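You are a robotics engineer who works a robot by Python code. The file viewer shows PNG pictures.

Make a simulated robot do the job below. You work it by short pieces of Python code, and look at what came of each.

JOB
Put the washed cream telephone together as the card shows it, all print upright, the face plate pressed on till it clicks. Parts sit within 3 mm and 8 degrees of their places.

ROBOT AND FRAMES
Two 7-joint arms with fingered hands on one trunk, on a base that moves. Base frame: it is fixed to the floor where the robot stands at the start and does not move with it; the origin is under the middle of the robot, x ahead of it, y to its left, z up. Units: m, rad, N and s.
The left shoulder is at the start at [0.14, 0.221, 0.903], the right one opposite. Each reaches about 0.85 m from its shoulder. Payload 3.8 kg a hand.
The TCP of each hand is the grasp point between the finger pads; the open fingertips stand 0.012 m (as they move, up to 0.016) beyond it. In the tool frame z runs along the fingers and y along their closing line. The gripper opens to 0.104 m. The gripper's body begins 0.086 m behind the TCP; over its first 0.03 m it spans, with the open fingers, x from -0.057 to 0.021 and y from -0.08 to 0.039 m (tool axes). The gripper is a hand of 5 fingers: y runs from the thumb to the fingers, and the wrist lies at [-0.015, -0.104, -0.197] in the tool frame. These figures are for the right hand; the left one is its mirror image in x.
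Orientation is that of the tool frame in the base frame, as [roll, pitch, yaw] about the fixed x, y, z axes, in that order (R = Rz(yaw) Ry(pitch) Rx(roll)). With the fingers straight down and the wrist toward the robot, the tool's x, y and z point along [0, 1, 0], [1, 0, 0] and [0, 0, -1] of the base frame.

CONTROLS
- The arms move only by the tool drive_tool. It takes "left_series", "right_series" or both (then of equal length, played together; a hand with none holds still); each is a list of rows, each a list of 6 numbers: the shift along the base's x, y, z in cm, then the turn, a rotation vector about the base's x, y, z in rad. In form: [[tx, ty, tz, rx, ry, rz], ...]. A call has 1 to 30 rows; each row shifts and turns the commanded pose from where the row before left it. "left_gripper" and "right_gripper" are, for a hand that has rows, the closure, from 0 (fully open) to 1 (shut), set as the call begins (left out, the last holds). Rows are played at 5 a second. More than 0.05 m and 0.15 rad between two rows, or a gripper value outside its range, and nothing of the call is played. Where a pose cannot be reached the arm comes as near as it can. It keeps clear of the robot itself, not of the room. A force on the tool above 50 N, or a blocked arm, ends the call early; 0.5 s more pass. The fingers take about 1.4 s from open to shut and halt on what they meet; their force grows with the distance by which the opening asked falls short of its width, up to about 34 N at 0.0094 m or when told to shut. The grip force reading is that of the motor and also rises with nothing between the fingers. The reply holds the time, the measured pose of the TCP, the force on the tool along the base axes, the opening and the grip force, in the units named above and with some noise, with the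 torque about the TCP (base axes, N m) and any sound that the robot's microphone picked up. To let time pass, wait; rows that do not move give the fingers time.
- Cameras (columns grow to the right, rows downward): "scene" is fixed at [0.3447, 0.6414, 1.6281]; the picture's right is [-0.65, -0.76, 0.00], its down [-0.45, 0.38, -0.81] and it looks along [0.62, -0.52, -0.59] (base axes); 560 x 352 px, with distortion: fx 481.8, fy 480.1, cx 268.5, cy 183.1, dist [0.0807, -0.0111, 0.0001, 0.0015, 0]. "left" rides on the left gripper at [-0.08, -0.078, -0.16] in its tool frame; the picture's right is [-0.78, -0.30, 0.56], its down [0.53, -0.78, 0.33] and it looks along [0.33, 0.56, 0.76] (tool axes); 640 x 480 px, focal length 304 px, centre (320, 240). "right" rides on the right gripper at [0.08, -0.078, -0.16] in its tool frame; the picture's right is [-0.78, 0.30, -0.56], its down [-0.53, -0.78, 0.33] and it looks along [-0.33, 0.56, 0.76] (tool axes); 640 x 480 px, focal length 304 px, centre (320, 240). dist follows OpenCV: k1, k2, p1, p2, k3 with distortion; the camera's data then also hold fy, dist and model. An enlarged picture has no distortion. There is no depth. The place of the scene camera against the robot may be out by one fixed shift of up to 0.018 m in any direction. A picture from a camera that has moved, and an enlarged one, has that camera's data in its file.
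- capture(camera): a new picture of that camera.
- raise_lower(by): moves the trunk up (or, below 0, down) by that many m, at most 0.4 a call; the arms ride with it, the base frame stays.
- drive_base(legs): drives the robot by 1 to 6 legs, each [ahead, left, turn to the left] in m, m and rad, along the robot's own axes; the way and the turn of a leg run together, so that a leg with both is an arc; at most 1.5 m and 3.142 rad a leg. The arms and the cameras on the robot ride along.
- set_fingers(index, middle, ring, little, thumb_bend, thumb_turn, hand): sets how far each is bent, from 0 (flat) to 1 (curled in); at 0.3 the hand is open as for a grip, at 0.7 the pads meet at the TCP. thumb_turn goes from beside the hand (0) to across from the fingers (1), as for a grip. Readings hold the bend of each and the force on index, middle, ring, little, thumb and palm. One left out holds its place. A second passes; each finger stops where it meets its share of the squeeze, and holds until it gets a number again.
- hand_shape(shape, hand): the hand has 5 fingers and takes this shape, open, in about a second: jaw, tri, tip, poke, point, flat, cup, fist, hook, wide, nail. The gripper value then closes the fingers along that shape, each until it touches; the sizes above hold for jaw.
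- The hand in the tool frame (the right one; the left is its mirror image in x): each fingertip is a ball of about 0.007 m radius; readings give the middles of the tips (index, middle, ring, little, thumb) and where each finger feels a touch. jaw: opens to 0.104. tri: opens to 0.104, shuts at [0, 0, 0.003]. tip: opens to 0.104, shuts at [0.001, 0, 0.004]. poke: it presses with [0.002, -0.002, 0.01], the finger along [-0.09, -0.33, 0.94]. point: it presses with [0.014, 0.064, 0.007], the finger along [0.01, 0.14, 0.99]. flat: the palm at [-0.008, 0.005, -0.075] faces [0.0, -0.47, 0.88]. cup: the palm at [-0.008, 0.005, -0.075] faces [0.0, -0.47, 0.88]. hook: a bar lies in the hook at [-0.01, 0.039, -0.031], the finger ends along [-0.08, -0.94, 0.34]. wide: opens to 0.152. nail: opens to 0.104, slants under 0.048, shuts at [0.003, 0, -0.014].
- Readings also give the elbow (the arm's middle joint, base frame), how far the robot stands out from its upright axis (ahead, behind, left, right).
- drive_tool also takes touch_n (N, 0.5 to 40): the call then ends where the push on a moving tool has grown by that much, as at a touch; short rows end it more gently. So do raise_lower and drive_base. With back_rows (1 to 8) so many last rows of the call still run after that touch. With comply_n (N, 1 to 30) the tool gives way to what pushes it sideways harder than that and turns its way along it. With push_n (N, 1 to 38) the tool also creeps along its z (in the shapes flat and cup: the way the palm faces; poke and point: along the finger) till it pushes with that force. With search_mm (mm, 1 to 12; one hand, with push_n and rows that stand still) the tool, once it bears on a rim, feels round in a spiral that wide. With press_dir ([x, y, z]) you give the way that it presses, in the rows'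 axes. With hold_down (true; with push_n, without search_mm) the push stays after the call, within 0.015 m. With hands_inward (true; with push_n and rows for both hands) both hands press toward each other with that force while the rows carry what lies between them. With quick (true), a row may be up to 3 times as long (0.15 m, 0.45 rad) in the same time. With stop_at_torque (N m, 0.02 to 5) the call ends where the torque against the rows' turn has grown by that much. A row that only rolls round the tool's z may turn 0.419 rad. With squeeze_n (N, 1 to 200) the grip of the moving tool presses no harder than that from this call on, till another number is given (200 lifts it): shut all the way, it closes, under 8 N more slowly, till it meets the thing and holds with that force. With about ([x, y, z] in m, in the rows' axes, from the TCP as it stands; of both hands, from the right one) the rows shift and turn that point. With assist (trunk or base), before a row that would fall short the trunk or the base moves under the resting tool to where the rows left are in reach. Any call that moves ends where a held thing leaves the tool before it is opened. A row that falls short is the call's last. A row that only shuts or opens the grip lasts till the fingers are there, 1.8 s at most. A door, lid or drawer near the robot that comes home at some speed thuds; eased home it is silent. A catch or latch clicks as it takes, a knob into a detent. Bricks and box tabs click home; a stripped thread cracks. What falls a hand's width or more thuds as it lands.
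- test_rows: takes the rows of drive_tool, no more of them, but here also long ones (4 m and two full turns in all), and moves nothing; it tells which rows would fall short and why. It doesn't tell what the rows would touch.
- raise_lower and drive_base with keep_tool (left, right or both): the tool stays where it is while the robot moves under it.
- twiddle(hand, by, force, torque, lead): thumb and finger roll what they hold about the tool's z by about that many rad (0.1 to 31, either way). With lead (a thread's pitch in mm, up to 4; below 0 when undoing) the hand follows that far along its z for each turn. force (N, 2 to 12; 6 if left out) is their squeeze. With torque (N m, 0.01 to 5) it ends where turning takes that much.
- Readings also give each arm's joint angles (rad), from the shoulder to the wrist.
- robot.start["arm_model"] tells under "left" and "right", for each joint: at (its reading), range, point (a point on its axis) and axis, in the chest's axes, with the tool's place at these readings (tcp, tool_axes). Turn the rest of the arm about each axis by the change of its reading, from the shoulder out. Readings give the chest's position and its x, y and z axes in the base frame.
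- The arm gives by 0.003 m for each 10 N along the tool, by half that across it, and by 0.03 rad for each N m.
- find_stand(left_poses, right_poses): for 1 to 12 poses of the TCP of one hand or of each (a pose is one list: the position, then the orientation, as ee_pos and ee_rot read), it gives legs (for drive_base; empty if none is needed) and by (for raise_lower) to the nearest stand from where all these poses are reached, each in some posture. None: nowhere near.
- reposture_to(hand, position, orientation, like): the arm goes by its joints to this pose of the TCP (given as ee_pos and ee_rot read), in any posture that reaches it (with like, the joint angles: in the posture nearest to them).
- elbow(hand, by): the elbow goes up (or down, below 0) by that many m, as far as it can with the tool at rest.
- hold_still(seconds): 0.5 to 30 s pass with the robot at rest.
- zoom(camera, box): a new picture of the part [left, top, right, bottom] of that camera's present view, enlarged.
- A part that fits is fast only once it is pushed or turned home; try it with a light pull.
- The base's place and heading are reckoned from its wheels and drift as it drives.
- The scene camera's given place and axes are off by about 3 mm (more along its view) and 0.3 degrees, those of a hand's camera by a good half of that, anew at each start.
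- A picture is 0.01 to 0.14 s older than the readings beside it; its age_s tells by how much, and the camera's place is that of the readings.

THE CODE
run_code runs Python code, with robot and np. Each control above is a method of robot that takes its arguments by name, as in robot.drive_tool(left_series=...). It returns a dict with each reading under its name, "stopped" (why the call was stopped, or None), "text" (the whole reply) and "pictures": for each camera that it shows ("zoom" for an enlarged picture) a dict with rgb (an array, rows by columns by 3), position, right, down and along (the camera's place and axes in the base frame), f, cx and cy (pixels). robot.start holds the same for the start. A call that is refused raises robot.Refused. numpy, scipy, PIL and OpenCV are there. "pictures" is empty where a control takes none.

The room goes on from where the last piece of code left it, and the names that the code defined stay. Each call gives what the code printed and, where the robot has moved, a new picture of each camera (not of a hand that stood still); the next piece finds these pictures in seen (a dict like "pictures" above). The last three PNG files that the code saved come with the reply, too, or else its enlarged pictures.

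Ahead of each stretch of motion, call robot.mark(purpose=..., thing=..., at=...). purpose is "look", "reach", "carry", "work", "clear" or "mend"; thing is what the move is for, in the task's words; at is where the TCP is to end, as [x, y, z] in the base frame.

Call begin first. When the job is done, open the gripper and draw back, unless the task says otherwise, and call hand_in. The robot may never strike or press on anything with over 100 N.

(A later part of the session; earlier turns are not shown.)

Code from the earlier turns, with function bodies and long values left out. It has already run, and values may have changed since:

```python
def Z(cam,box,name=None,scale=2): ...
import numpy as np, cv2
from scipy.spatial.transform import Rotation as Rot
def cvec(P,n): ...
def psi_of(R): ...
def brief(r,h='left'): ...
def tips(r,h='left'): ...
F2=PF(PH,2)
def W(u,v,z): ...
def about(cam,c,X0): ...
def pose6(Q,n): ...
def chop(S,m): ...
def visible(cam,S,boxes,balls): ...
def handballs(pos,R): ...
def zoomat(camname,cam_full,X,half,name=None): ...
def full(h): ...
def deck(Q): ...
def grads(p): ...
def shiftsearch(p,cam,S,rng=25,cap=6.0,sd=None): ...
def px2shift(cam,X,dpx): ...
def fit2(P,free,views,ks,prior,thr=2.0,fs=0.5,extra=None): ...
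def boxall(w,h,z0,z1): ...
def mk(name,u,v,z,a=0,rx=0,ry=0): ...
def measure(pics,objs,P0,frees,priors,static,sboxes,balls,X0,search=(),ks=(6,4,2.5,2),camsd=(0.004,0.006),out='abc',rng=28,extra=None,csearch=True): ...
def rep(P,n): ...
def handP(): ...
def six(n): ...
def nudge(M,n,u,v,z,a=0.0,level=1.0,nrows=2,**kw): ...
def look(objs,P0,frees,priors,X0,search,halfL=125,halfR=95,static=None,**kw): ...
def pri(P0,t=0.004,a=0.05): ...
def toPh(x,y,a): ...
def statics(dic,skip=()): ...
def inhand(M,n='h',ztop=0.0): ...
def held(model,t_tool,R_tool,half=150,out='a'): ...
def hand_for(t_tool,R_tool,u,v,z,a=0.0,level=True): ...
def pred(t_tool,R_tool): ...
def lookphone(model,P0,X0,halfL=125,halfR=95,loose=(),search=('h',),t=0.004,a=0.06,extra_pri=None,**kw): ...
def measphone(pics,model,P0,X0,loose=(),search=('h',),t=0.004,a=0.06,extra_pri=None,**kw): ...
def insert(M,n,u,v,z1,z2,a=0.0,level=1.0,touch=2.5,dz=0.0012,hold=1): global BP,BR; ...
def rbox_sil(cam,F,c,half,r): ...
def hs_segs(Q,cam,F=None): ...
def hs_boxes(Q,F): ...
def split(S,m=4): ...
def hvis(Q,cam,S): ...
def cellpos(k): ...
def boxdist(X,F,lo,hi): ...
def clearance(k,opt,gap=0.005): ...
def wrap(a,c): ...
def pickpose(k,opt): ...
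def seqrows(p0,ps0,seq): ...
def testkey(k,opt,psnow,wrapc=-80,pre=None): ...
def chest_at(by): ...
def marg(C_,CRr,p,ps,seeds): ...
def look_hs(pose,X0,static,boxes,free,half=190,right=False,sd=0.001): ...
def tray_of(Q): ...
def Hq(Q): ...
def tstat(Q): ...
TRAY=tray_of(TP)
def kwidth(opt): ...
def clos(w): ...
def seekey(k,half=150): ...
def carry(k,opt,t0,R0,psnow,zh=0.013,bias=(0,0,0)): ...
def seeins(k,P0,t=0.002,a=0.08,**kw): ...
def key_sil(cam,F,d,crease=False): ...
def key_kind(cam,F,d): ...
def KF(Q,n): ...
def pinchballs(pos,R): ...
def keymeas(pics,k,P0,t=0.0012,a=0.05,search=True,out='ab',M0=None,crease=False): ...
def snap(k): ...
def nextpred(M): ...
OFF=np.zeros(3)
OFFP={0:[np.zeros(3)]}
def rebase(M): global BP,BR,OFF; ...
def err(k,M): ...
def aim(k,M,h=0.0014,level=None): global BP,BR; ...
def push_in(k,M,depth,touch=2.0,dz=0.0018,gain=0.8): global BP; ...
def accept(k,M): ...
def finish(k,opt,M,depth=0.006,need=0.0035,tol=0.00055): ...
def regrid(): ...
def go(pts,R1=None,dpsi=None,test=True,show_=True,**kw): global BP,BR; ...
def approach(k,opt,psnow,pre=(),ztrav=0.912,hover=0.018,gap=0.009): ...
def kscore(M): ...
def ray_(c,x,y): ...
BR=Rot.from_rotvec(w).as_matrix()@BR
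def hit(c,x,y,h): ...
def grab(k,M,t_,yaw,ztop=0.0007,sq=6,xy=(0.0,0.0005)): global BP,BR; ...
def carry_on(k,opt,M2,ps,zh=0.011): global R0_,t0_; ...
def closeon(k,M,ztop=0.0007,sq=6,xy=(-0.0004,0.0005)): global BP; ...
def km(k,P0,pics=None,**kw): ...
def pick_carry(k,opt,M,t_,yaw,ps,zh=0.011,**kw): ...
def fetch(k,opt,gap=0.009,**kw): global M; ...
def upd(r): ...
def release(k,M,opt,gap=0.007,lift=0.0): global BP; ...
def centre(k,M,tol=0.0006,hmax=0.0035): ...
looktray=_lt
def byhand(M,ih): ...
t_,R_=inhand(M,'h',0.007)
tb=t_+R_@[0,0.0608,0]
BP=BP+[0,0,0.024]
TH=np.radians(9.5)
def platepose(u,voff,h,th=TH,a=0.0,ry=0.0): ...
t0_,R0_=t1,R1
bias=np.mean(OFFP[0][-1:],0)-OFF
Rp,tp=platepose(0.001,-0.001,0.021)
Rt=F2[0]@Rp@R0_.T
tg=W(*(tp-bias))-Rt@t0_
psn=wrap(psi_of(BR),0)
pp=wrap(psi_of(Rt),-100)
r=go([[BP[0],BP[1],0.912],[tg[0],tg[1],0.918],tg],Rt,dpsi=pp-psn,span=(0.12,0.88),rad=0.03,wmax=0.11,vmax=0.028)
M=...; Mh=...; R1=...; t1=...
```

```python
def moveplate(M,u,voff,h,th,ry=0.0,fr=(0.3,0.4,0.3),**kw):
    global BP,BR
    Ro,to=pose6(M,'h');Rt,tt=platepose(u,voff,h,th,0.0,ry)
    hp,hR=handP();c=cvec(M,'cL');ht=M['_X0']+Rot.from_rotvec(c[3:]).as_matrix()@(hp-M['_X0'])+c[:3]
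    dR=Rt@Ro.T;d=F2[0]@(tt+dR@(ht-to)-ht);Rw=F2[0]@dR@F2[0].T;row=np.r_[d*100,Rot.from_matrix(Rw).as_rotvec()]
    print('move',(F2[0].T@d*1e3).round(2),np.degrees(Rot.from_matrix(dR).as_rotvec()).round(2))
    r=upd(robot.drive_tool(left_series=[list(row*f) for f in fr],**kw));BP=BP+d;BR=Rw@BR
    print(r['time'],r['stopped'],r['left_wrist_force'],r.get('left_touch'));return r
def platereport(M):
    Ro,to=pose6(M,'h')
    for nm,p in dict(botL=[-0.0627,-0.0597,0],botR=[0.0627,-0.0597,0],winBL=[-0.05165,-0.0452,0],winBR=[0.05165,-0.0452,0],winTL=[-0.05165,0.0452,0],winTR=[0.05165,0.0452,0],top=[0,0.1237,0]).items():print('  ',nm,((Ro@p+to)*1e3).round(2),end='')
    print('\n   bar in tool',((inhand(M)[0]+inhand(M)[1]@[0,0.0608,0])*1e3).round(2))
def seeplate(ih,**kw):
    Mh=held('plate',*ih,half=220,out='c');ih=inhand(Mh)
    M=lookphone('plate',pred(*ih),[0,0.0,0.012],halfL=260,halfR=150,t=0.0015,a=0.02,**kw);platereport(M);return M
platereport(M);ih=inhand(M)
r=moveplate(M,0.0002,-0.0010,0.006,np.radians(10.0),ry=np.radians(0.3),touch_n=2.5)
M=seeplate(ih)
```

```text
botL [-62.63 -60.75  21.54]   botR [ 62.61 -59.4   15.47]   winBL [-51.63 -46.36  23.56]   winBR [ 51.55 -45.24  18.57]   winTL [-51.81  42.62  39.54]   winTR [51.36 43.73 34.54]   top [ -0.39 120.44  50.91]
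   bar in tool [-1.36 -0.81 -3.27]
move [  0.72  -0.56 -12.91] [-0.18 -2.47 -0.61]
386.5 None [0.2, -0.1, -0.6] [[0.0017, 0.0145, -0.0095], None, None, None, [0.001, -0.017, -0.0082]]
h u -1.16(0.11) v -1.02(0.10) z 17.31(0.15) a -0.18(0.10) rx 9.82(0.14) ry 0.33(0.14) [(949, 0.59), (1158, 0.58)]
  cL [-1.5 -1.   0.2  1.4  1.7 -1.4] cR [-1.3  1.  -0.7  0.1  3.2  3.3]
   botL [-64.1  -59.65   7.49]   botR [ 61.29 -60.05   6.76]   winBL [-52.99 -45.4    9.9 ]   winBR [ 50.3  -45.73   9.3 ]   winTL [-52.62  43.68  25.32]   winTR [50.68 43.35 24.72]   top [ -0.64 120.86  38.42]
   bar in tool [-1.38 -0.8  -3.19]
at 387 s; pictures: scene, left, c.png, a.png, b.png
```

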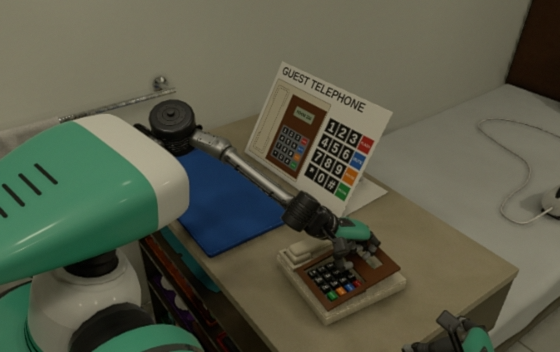

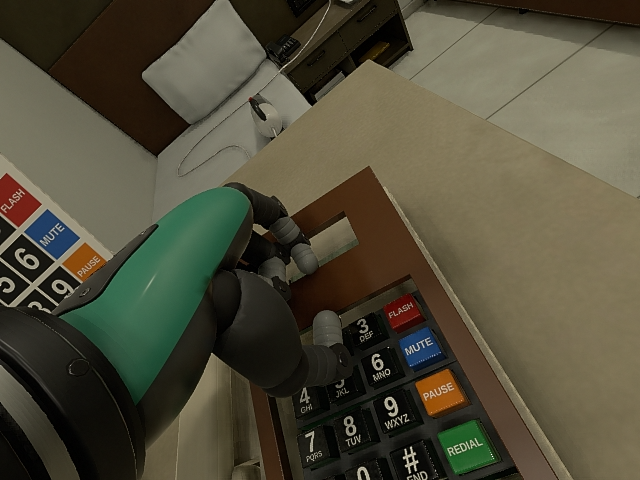

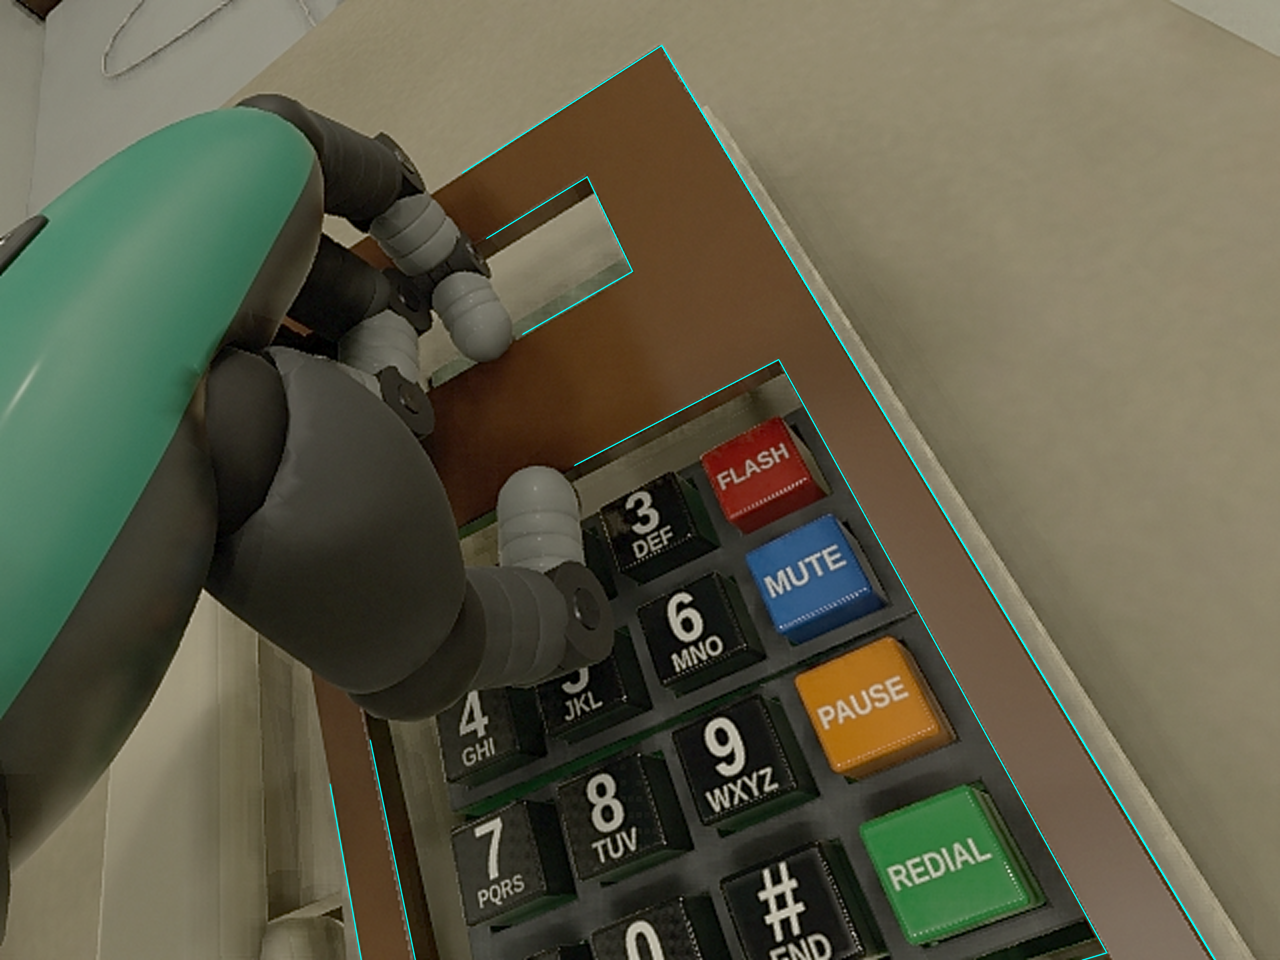

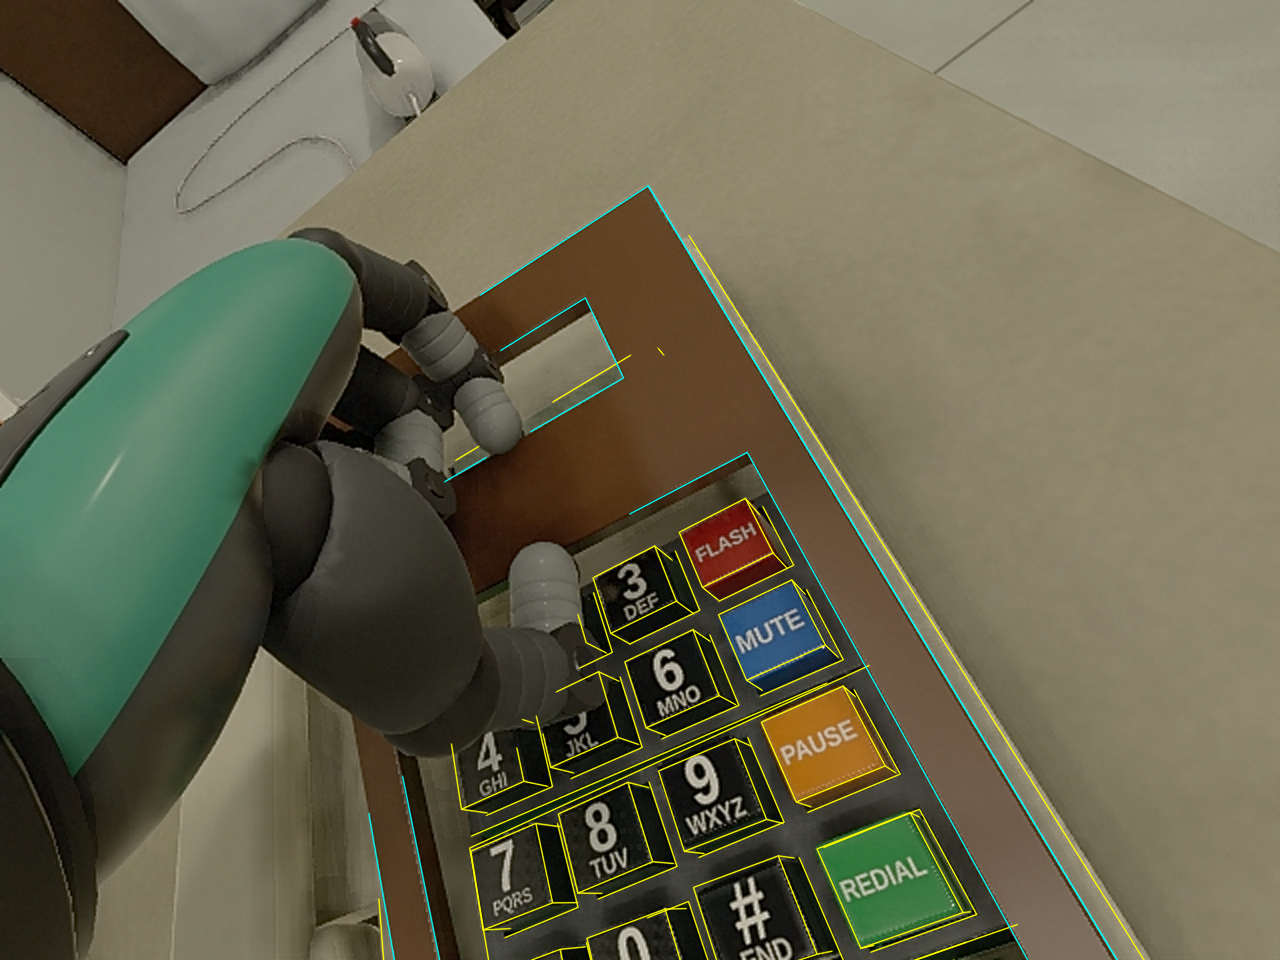

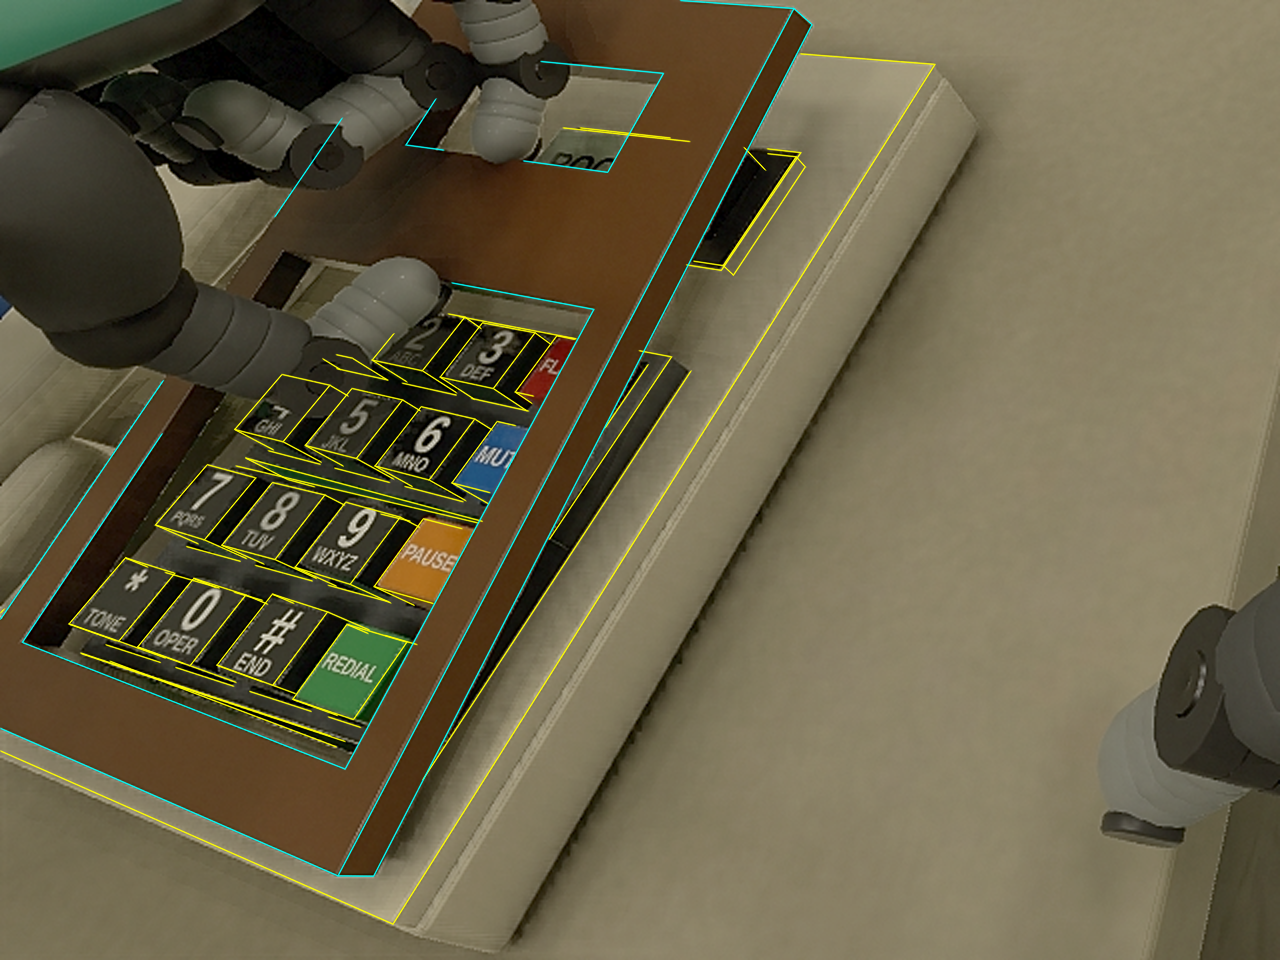

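```python
ih=inhand(M)
r=moveplate(M,0.0002,-0.0007,0.0052,np.radians(9.8),ry=np.radians(0.2),fr=(0.6,0.4,0),touch_n=2.0)
M=seeplate(ih)
```

```text
move [ 1.18 -0.55 -1.97] [-0.02 -0.13  0.18]
387.3 None [1.1, -0.3, -0.6] [[0.0014, 0.0138, -0.0088], None, None, None, [-0.0011, -0.017, -0.0073]]
h u 0.57(0.10) v -2.25(0.09) z 14.77(0.14) a 0.12(0.10) rx 9.74(0.14) ry 0.03(0.15) [(981, 0.58), (1190, 0.56)]
  cL [-1.2 -1.8 -0.4  0.5 -1.4  1.3] cR [-1.8  1.  -0.7  0.3 -1.   0.4]
   botL [-62.01 -61.22   4.7 ]   botR [ 63.39 -60.96   4.64]   winBL [-50.99 -46.9    7.15]   winBR [ 52.31 -46.69   7.1 ]   winTL [-51.16  42.19  22.44]   winTR [52.14 42.41 22.39]   top [  0.33 119.67  35.69]
   bar in tool [-1.4  -0.71 -3.17]
at 387 s; pictures: scene, c.png, a.png, b.png
```

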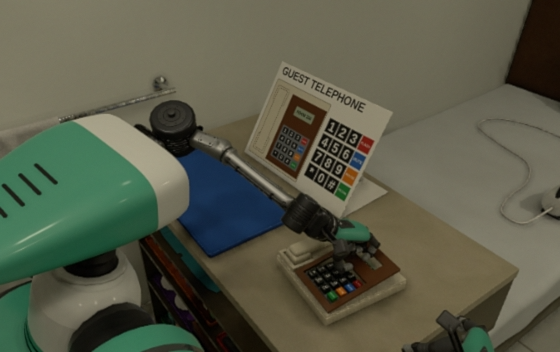

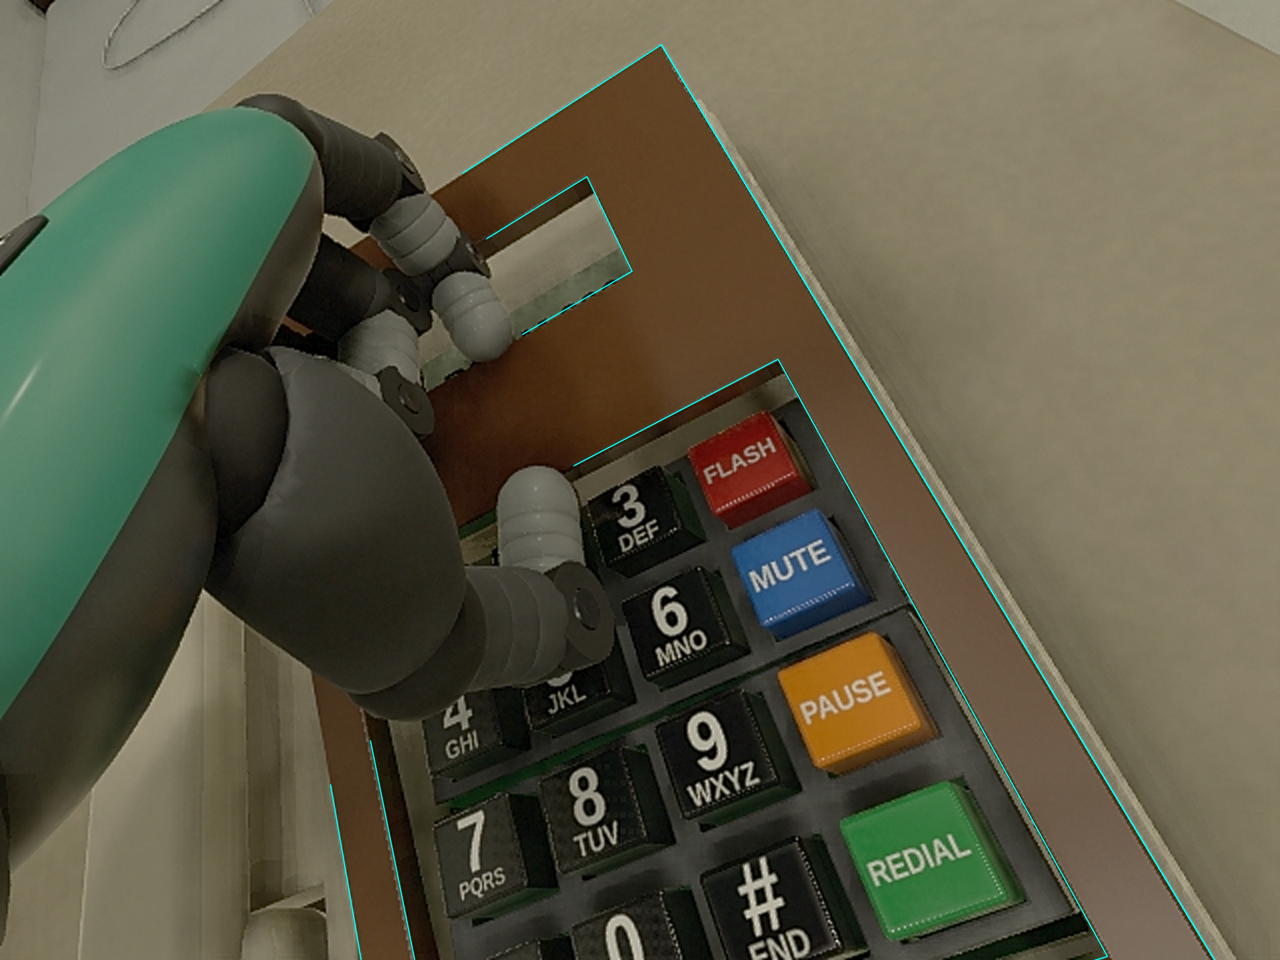

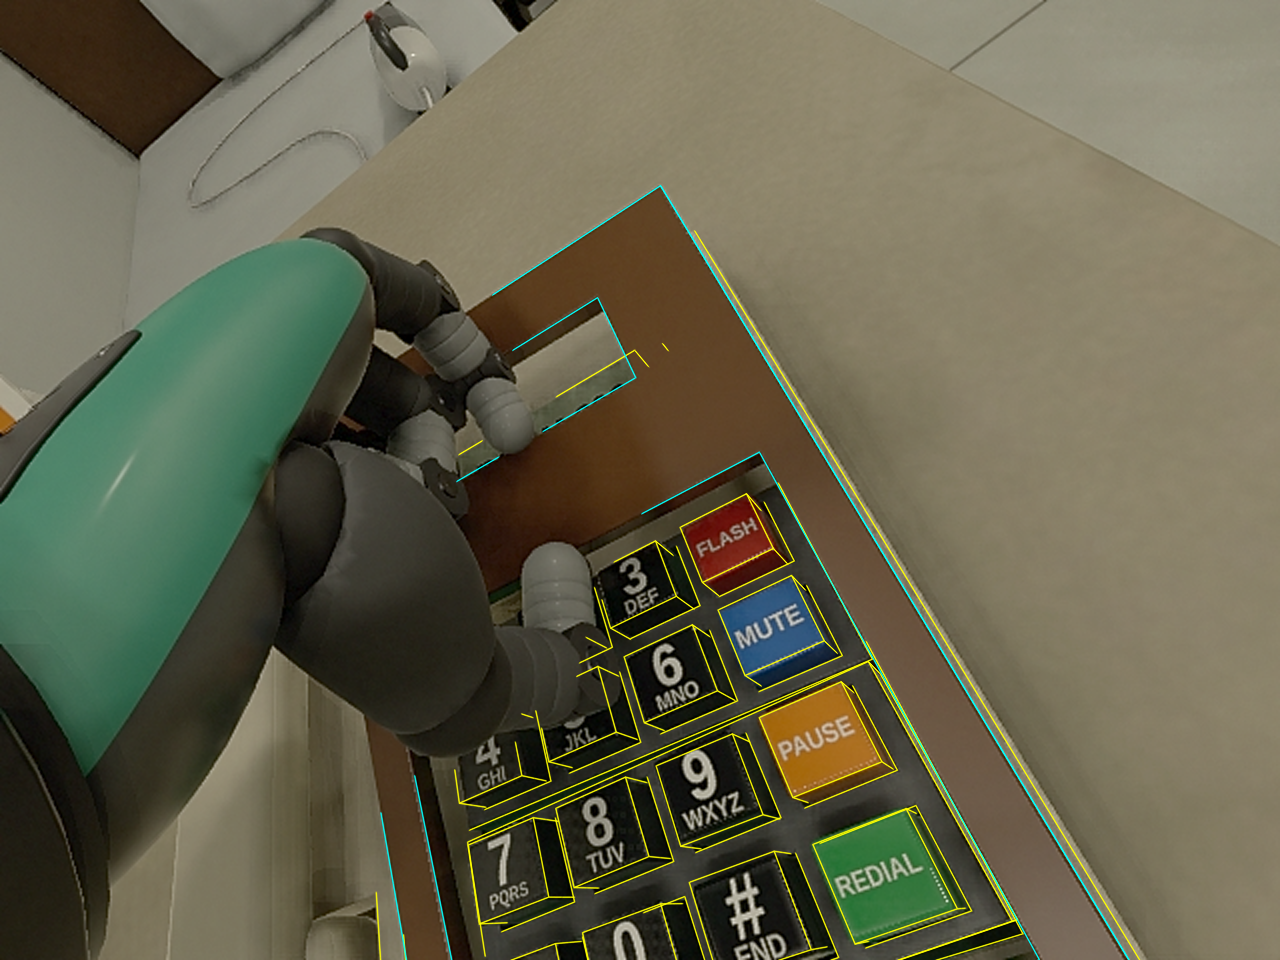

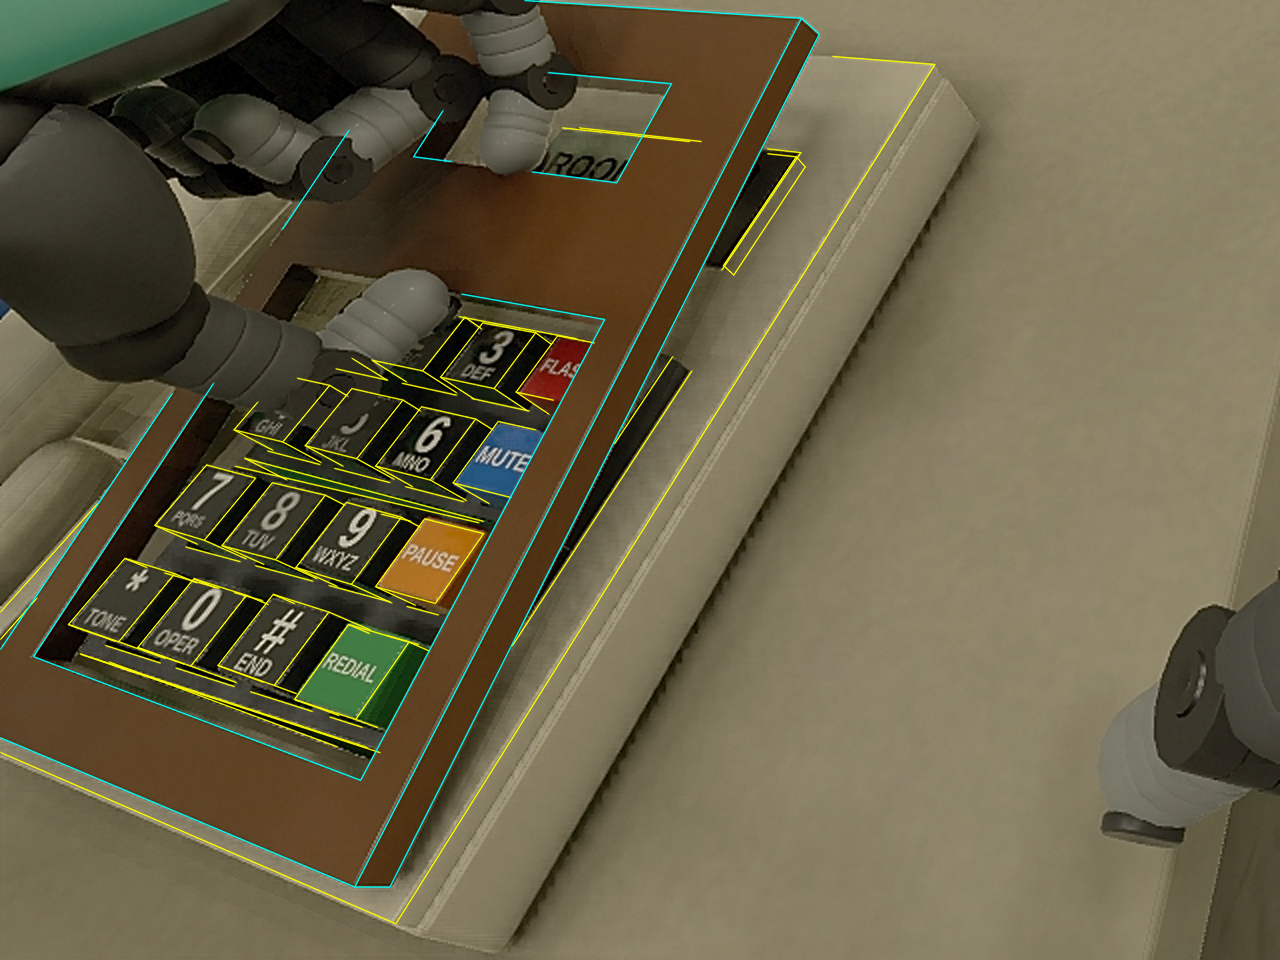

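```python
ih=inhand(M);d=F2[0]@np.array([-0.00025,0.0006,-0.0044])
r=upd(robot.drive_tool(left_series=[list(np.r_[d*100*f,0,0,0]) for f in (0.3,0.3,0.25,0.15)],touch_n=2.0));BP=BP+d;print(r['time'],r['stopped'],r['left_wrist_force'],r.get('left_touch'))
M=seeplate(ih)
```

```text
388.4 None [0.2, 0.7, -0.5] [[-0.0001, 0.0153, -0.0087], None, None, None, [-0.0002, -0.0161, -0.0078]]
h u 1.84(0.09) v -2.19(0.10) z 13.34(0.14) a 0.15(0.09) rx 8.38(0.14) ry -0.37(0.16) [(1039, 0.52), (1181, 0.58)]
  cL [ 0.  -2.6  1.4 -1.  -9.8 -1.7] cR [-1.4  0.8 -0.3  0.1 -1.8  2.5]
   botL [-60.65 -61.42   4.23]   botR [ 64.75 -61.08   5.04]   winBL [-49.65 -47.04   6.42]   winBR [ 53.65 -46.77   7.08]   winTL [-49.97  42.39  19.59]   winTR [53.33 42.66 20.26]   top [  1.4  120.19  31.37]
   bar in tool [-1.49 -0.3  -2.93]
at 388 s; pictures: scene, left, c.png, a.png, b.png
```

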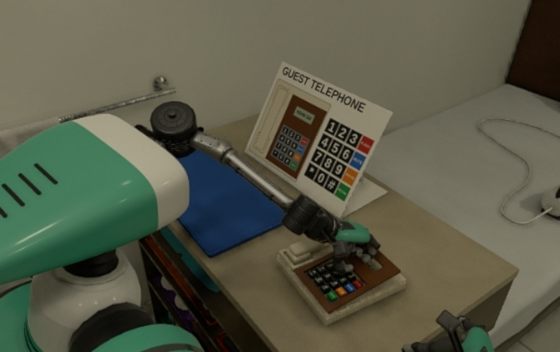

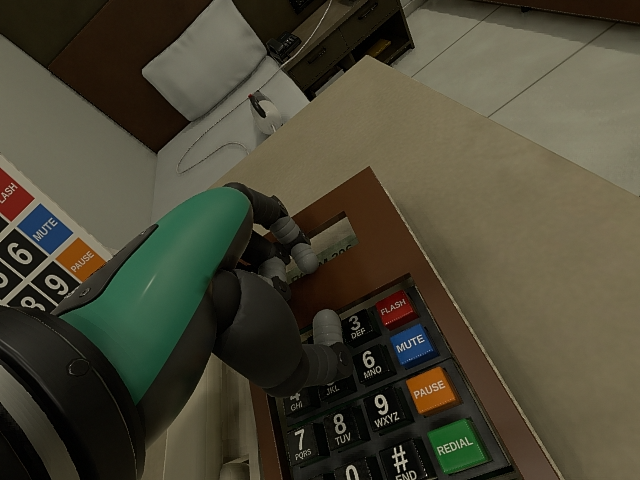

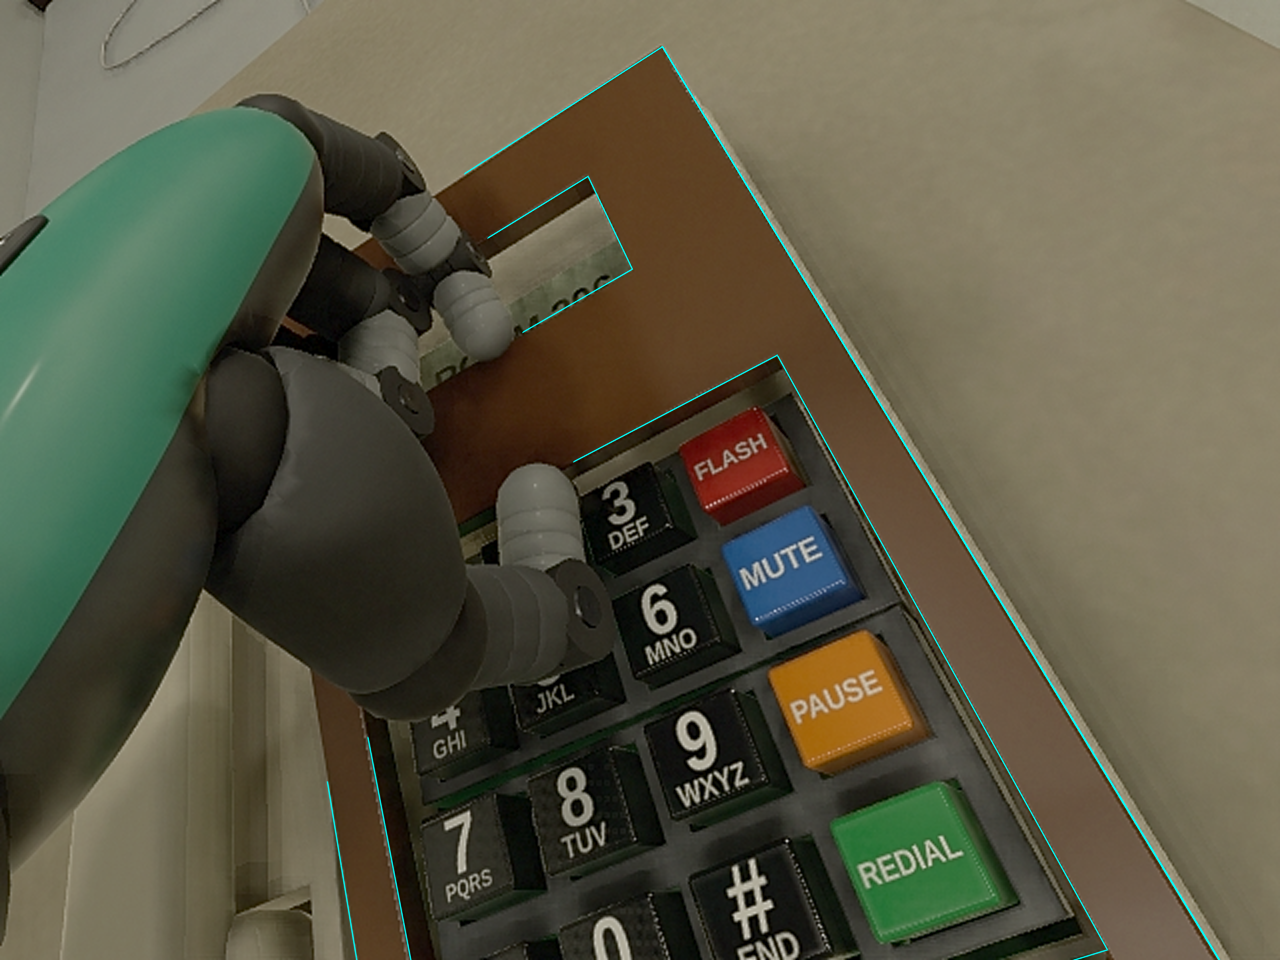

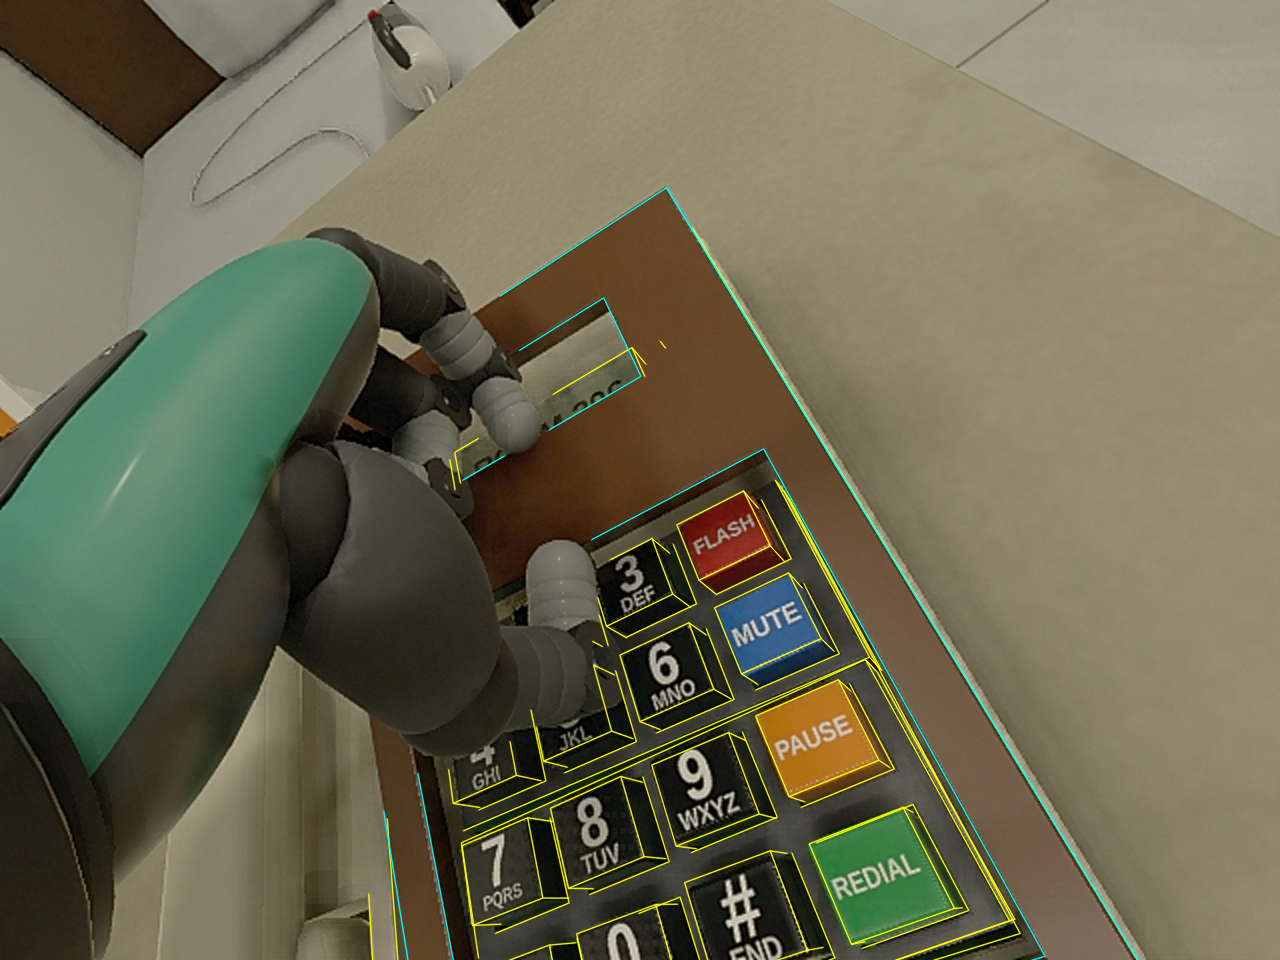

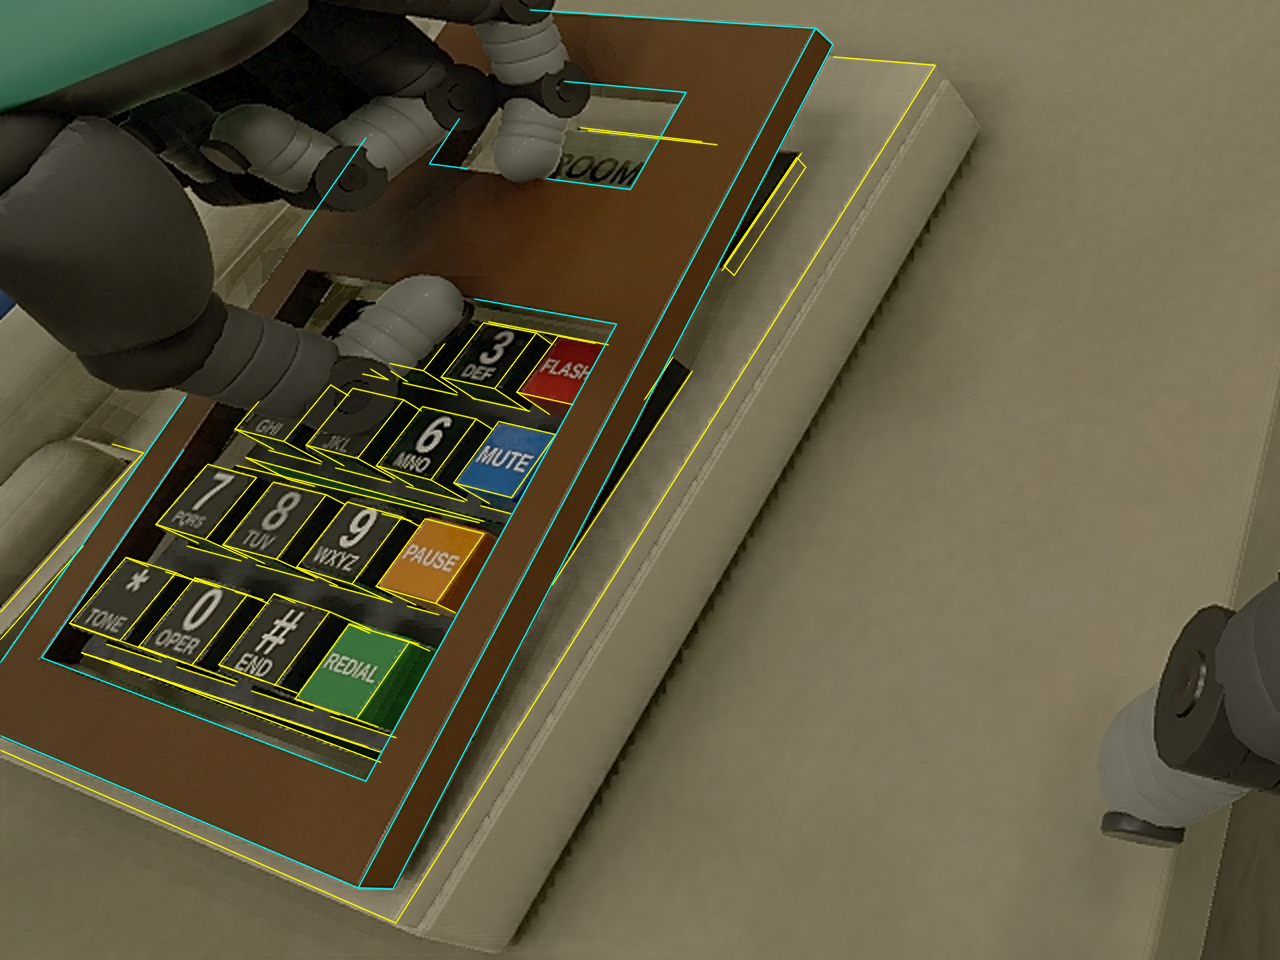

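```python
ih=inhand(M);d=F2[0]@np.array([-0.0014,0.0009,0.0])
robot.mark(purpose='carry',thing='face plate',at=[float(x) for x in BP+d])
r=upd(robot.drive_tool(left_series=[list(np.r_[d*100*f,0,0,0]) for f in (0.5,0.5,0)],touch_n=2.5));BP=BP+d;print(r['time'],r['stopped'],r['left_wrist_force'],r.get('left_touch'))
M=seeplate(ih)
```

```text
389.2 None [0.9, -0.2, -0.5] [[-0.0003, 0.0147, -0.0085], None, None, None, [0.0, -0.0164, -0.008]]
h u 1.72(0.10) v -1.26(0.10) z 12.75(0.14) a 0.53(0.10) rx 8.12(0.14) ry 0.05(0.17) [(1022, 0.64), (1171, 0.65)]
  cL [ 0.7 -2.5  0.4  0.1 -8.3 -3.1] cR [-1.2  0.9 -0.4  0.6 -3.4 -0.4]
   botL [-60.44 -60.94   4.36]   botR [ 64.96 -59.77   4.26]   winBL [-49.52 -46.48   6.4 ]   winBR [ 53.78 -45.52   6.32]   winTL [-50.34  43.01  19.18]   winTR [52.95 43.97 19.09]   top [  0.59 121.2   30.23]
   bar in tool [-1.64 -0.28 -2.95]
at 389 s; pictures: scene, c.png, a.png, b.png
```

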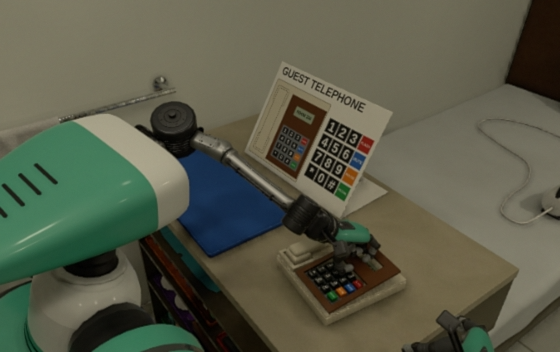

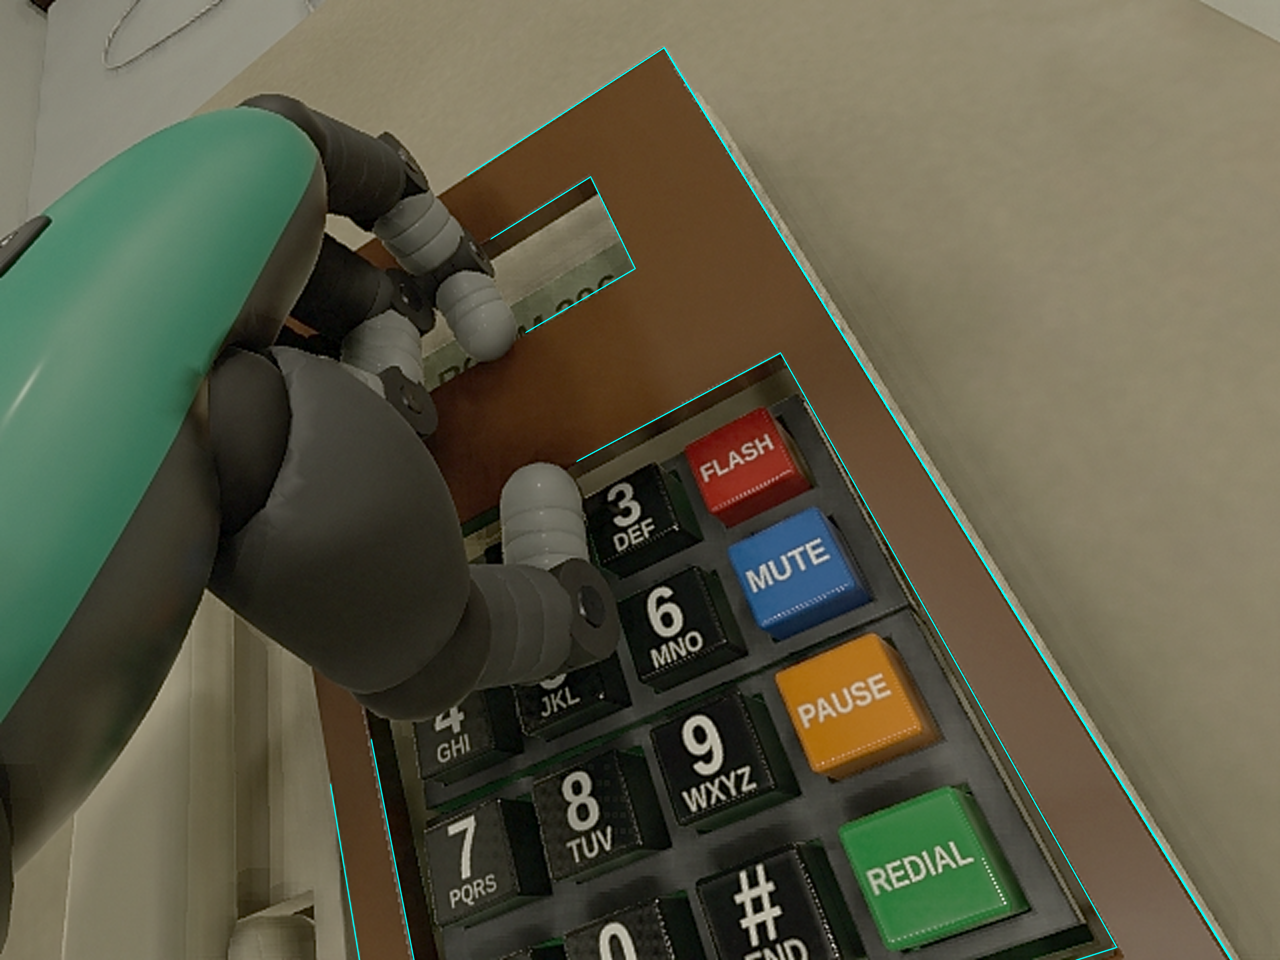

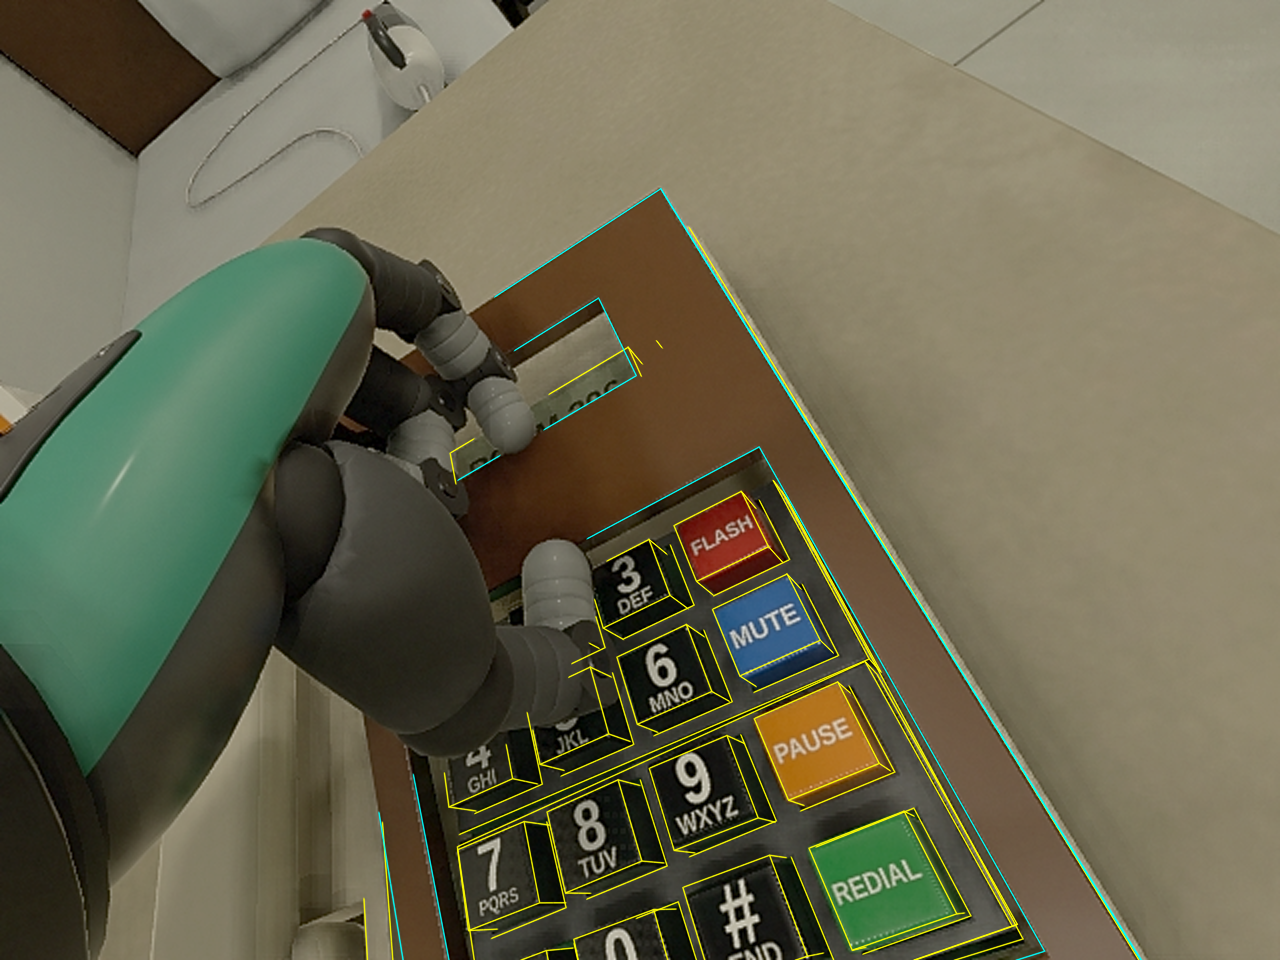

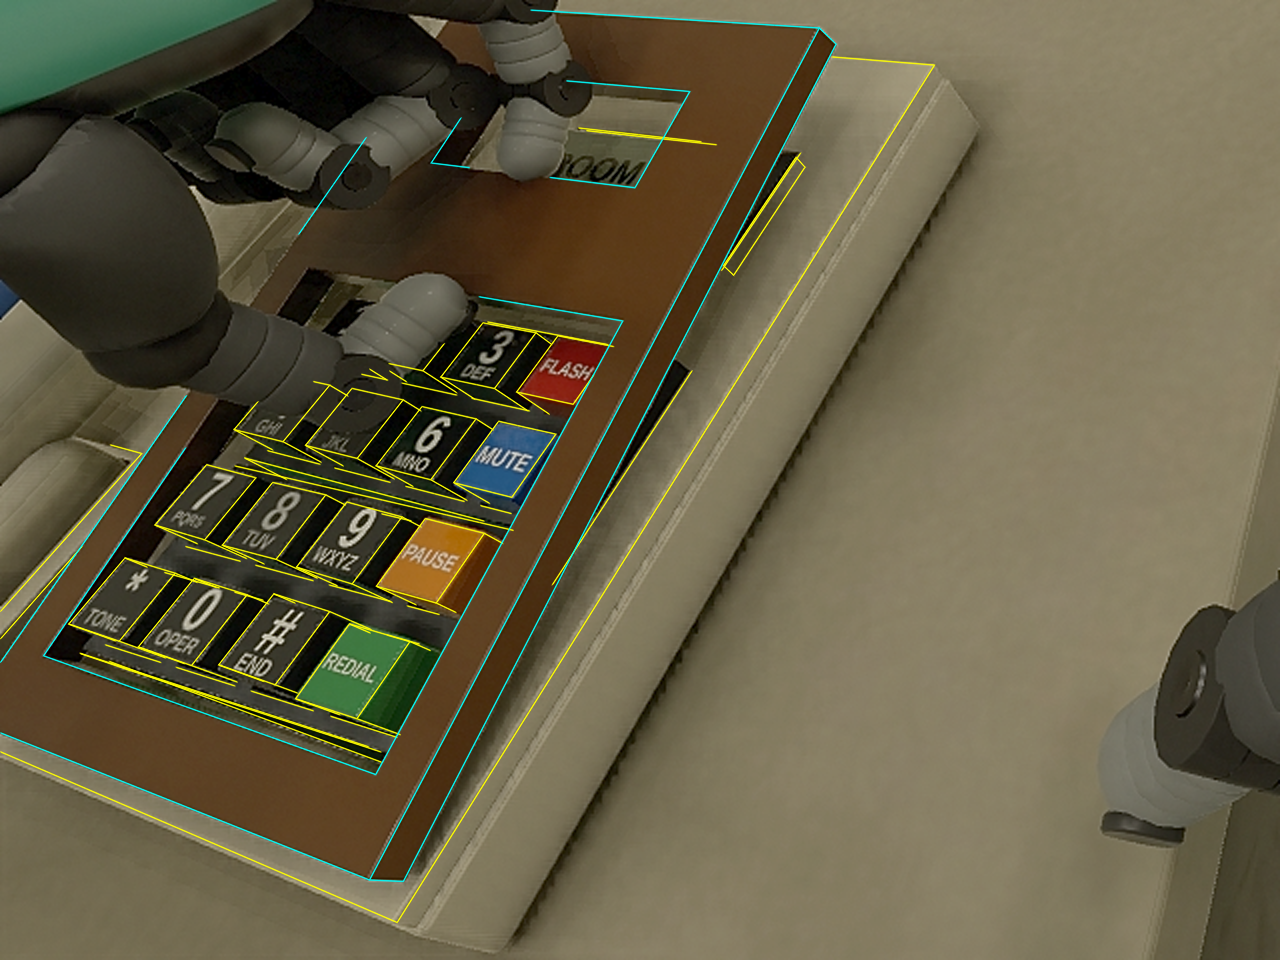

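```python
ih=inhand(M);d=F2[0]@np.array([-0.001,0.0,0.0015])
r=upd(robot.drive_tool(left_series=[list(np.r_[d*100*f,0,0,-0.003*f]) for f in (0.5,0.5,0)]));BP=BP+d;BR=Rot.from_euler('z',-0.003).as_matrix()@BR;print(r['time'],r['stopped'],r['left_wrist_force'],r.get('left_touch'))
M=seeplate(ih)
```

```text
390.1 None [-0.1, 0.6, -1.2] [[-0.0002, 0.0145, -0.0091], None, None, None, [-0.0007, -0.0165, -0.0076]]
h u 0.82(0.10) v -0.33(0.10) z 14.14(0.14) a 1.69(0.10) rx 7.87(0.14) ry 0.29(0.16) [(981, 0.63), (1152, 0.62)]
  cL [-0.1 -1.5 -0.1 -1.4 -1.6  6. ] cR [-1.5  0.9 -0.5 -1.1 -0.9  3.2]
   botL [-60.15 -61.29   6.28]   botR [ 65.19 -57.6    5.65]   winBL [-49.52 -46.6    8.21]   winBR [ 53.74 -43.57   7.69]   winTL [-52.09  42.91  20.59]   winTR [51.16 45.95 20.06]   top [ -2.7  122.16  31.07]
   bar in tool [-1.9  -0.37 -3.23]
at 390 s; pictures: scene, c.png, a.png, b.png
```

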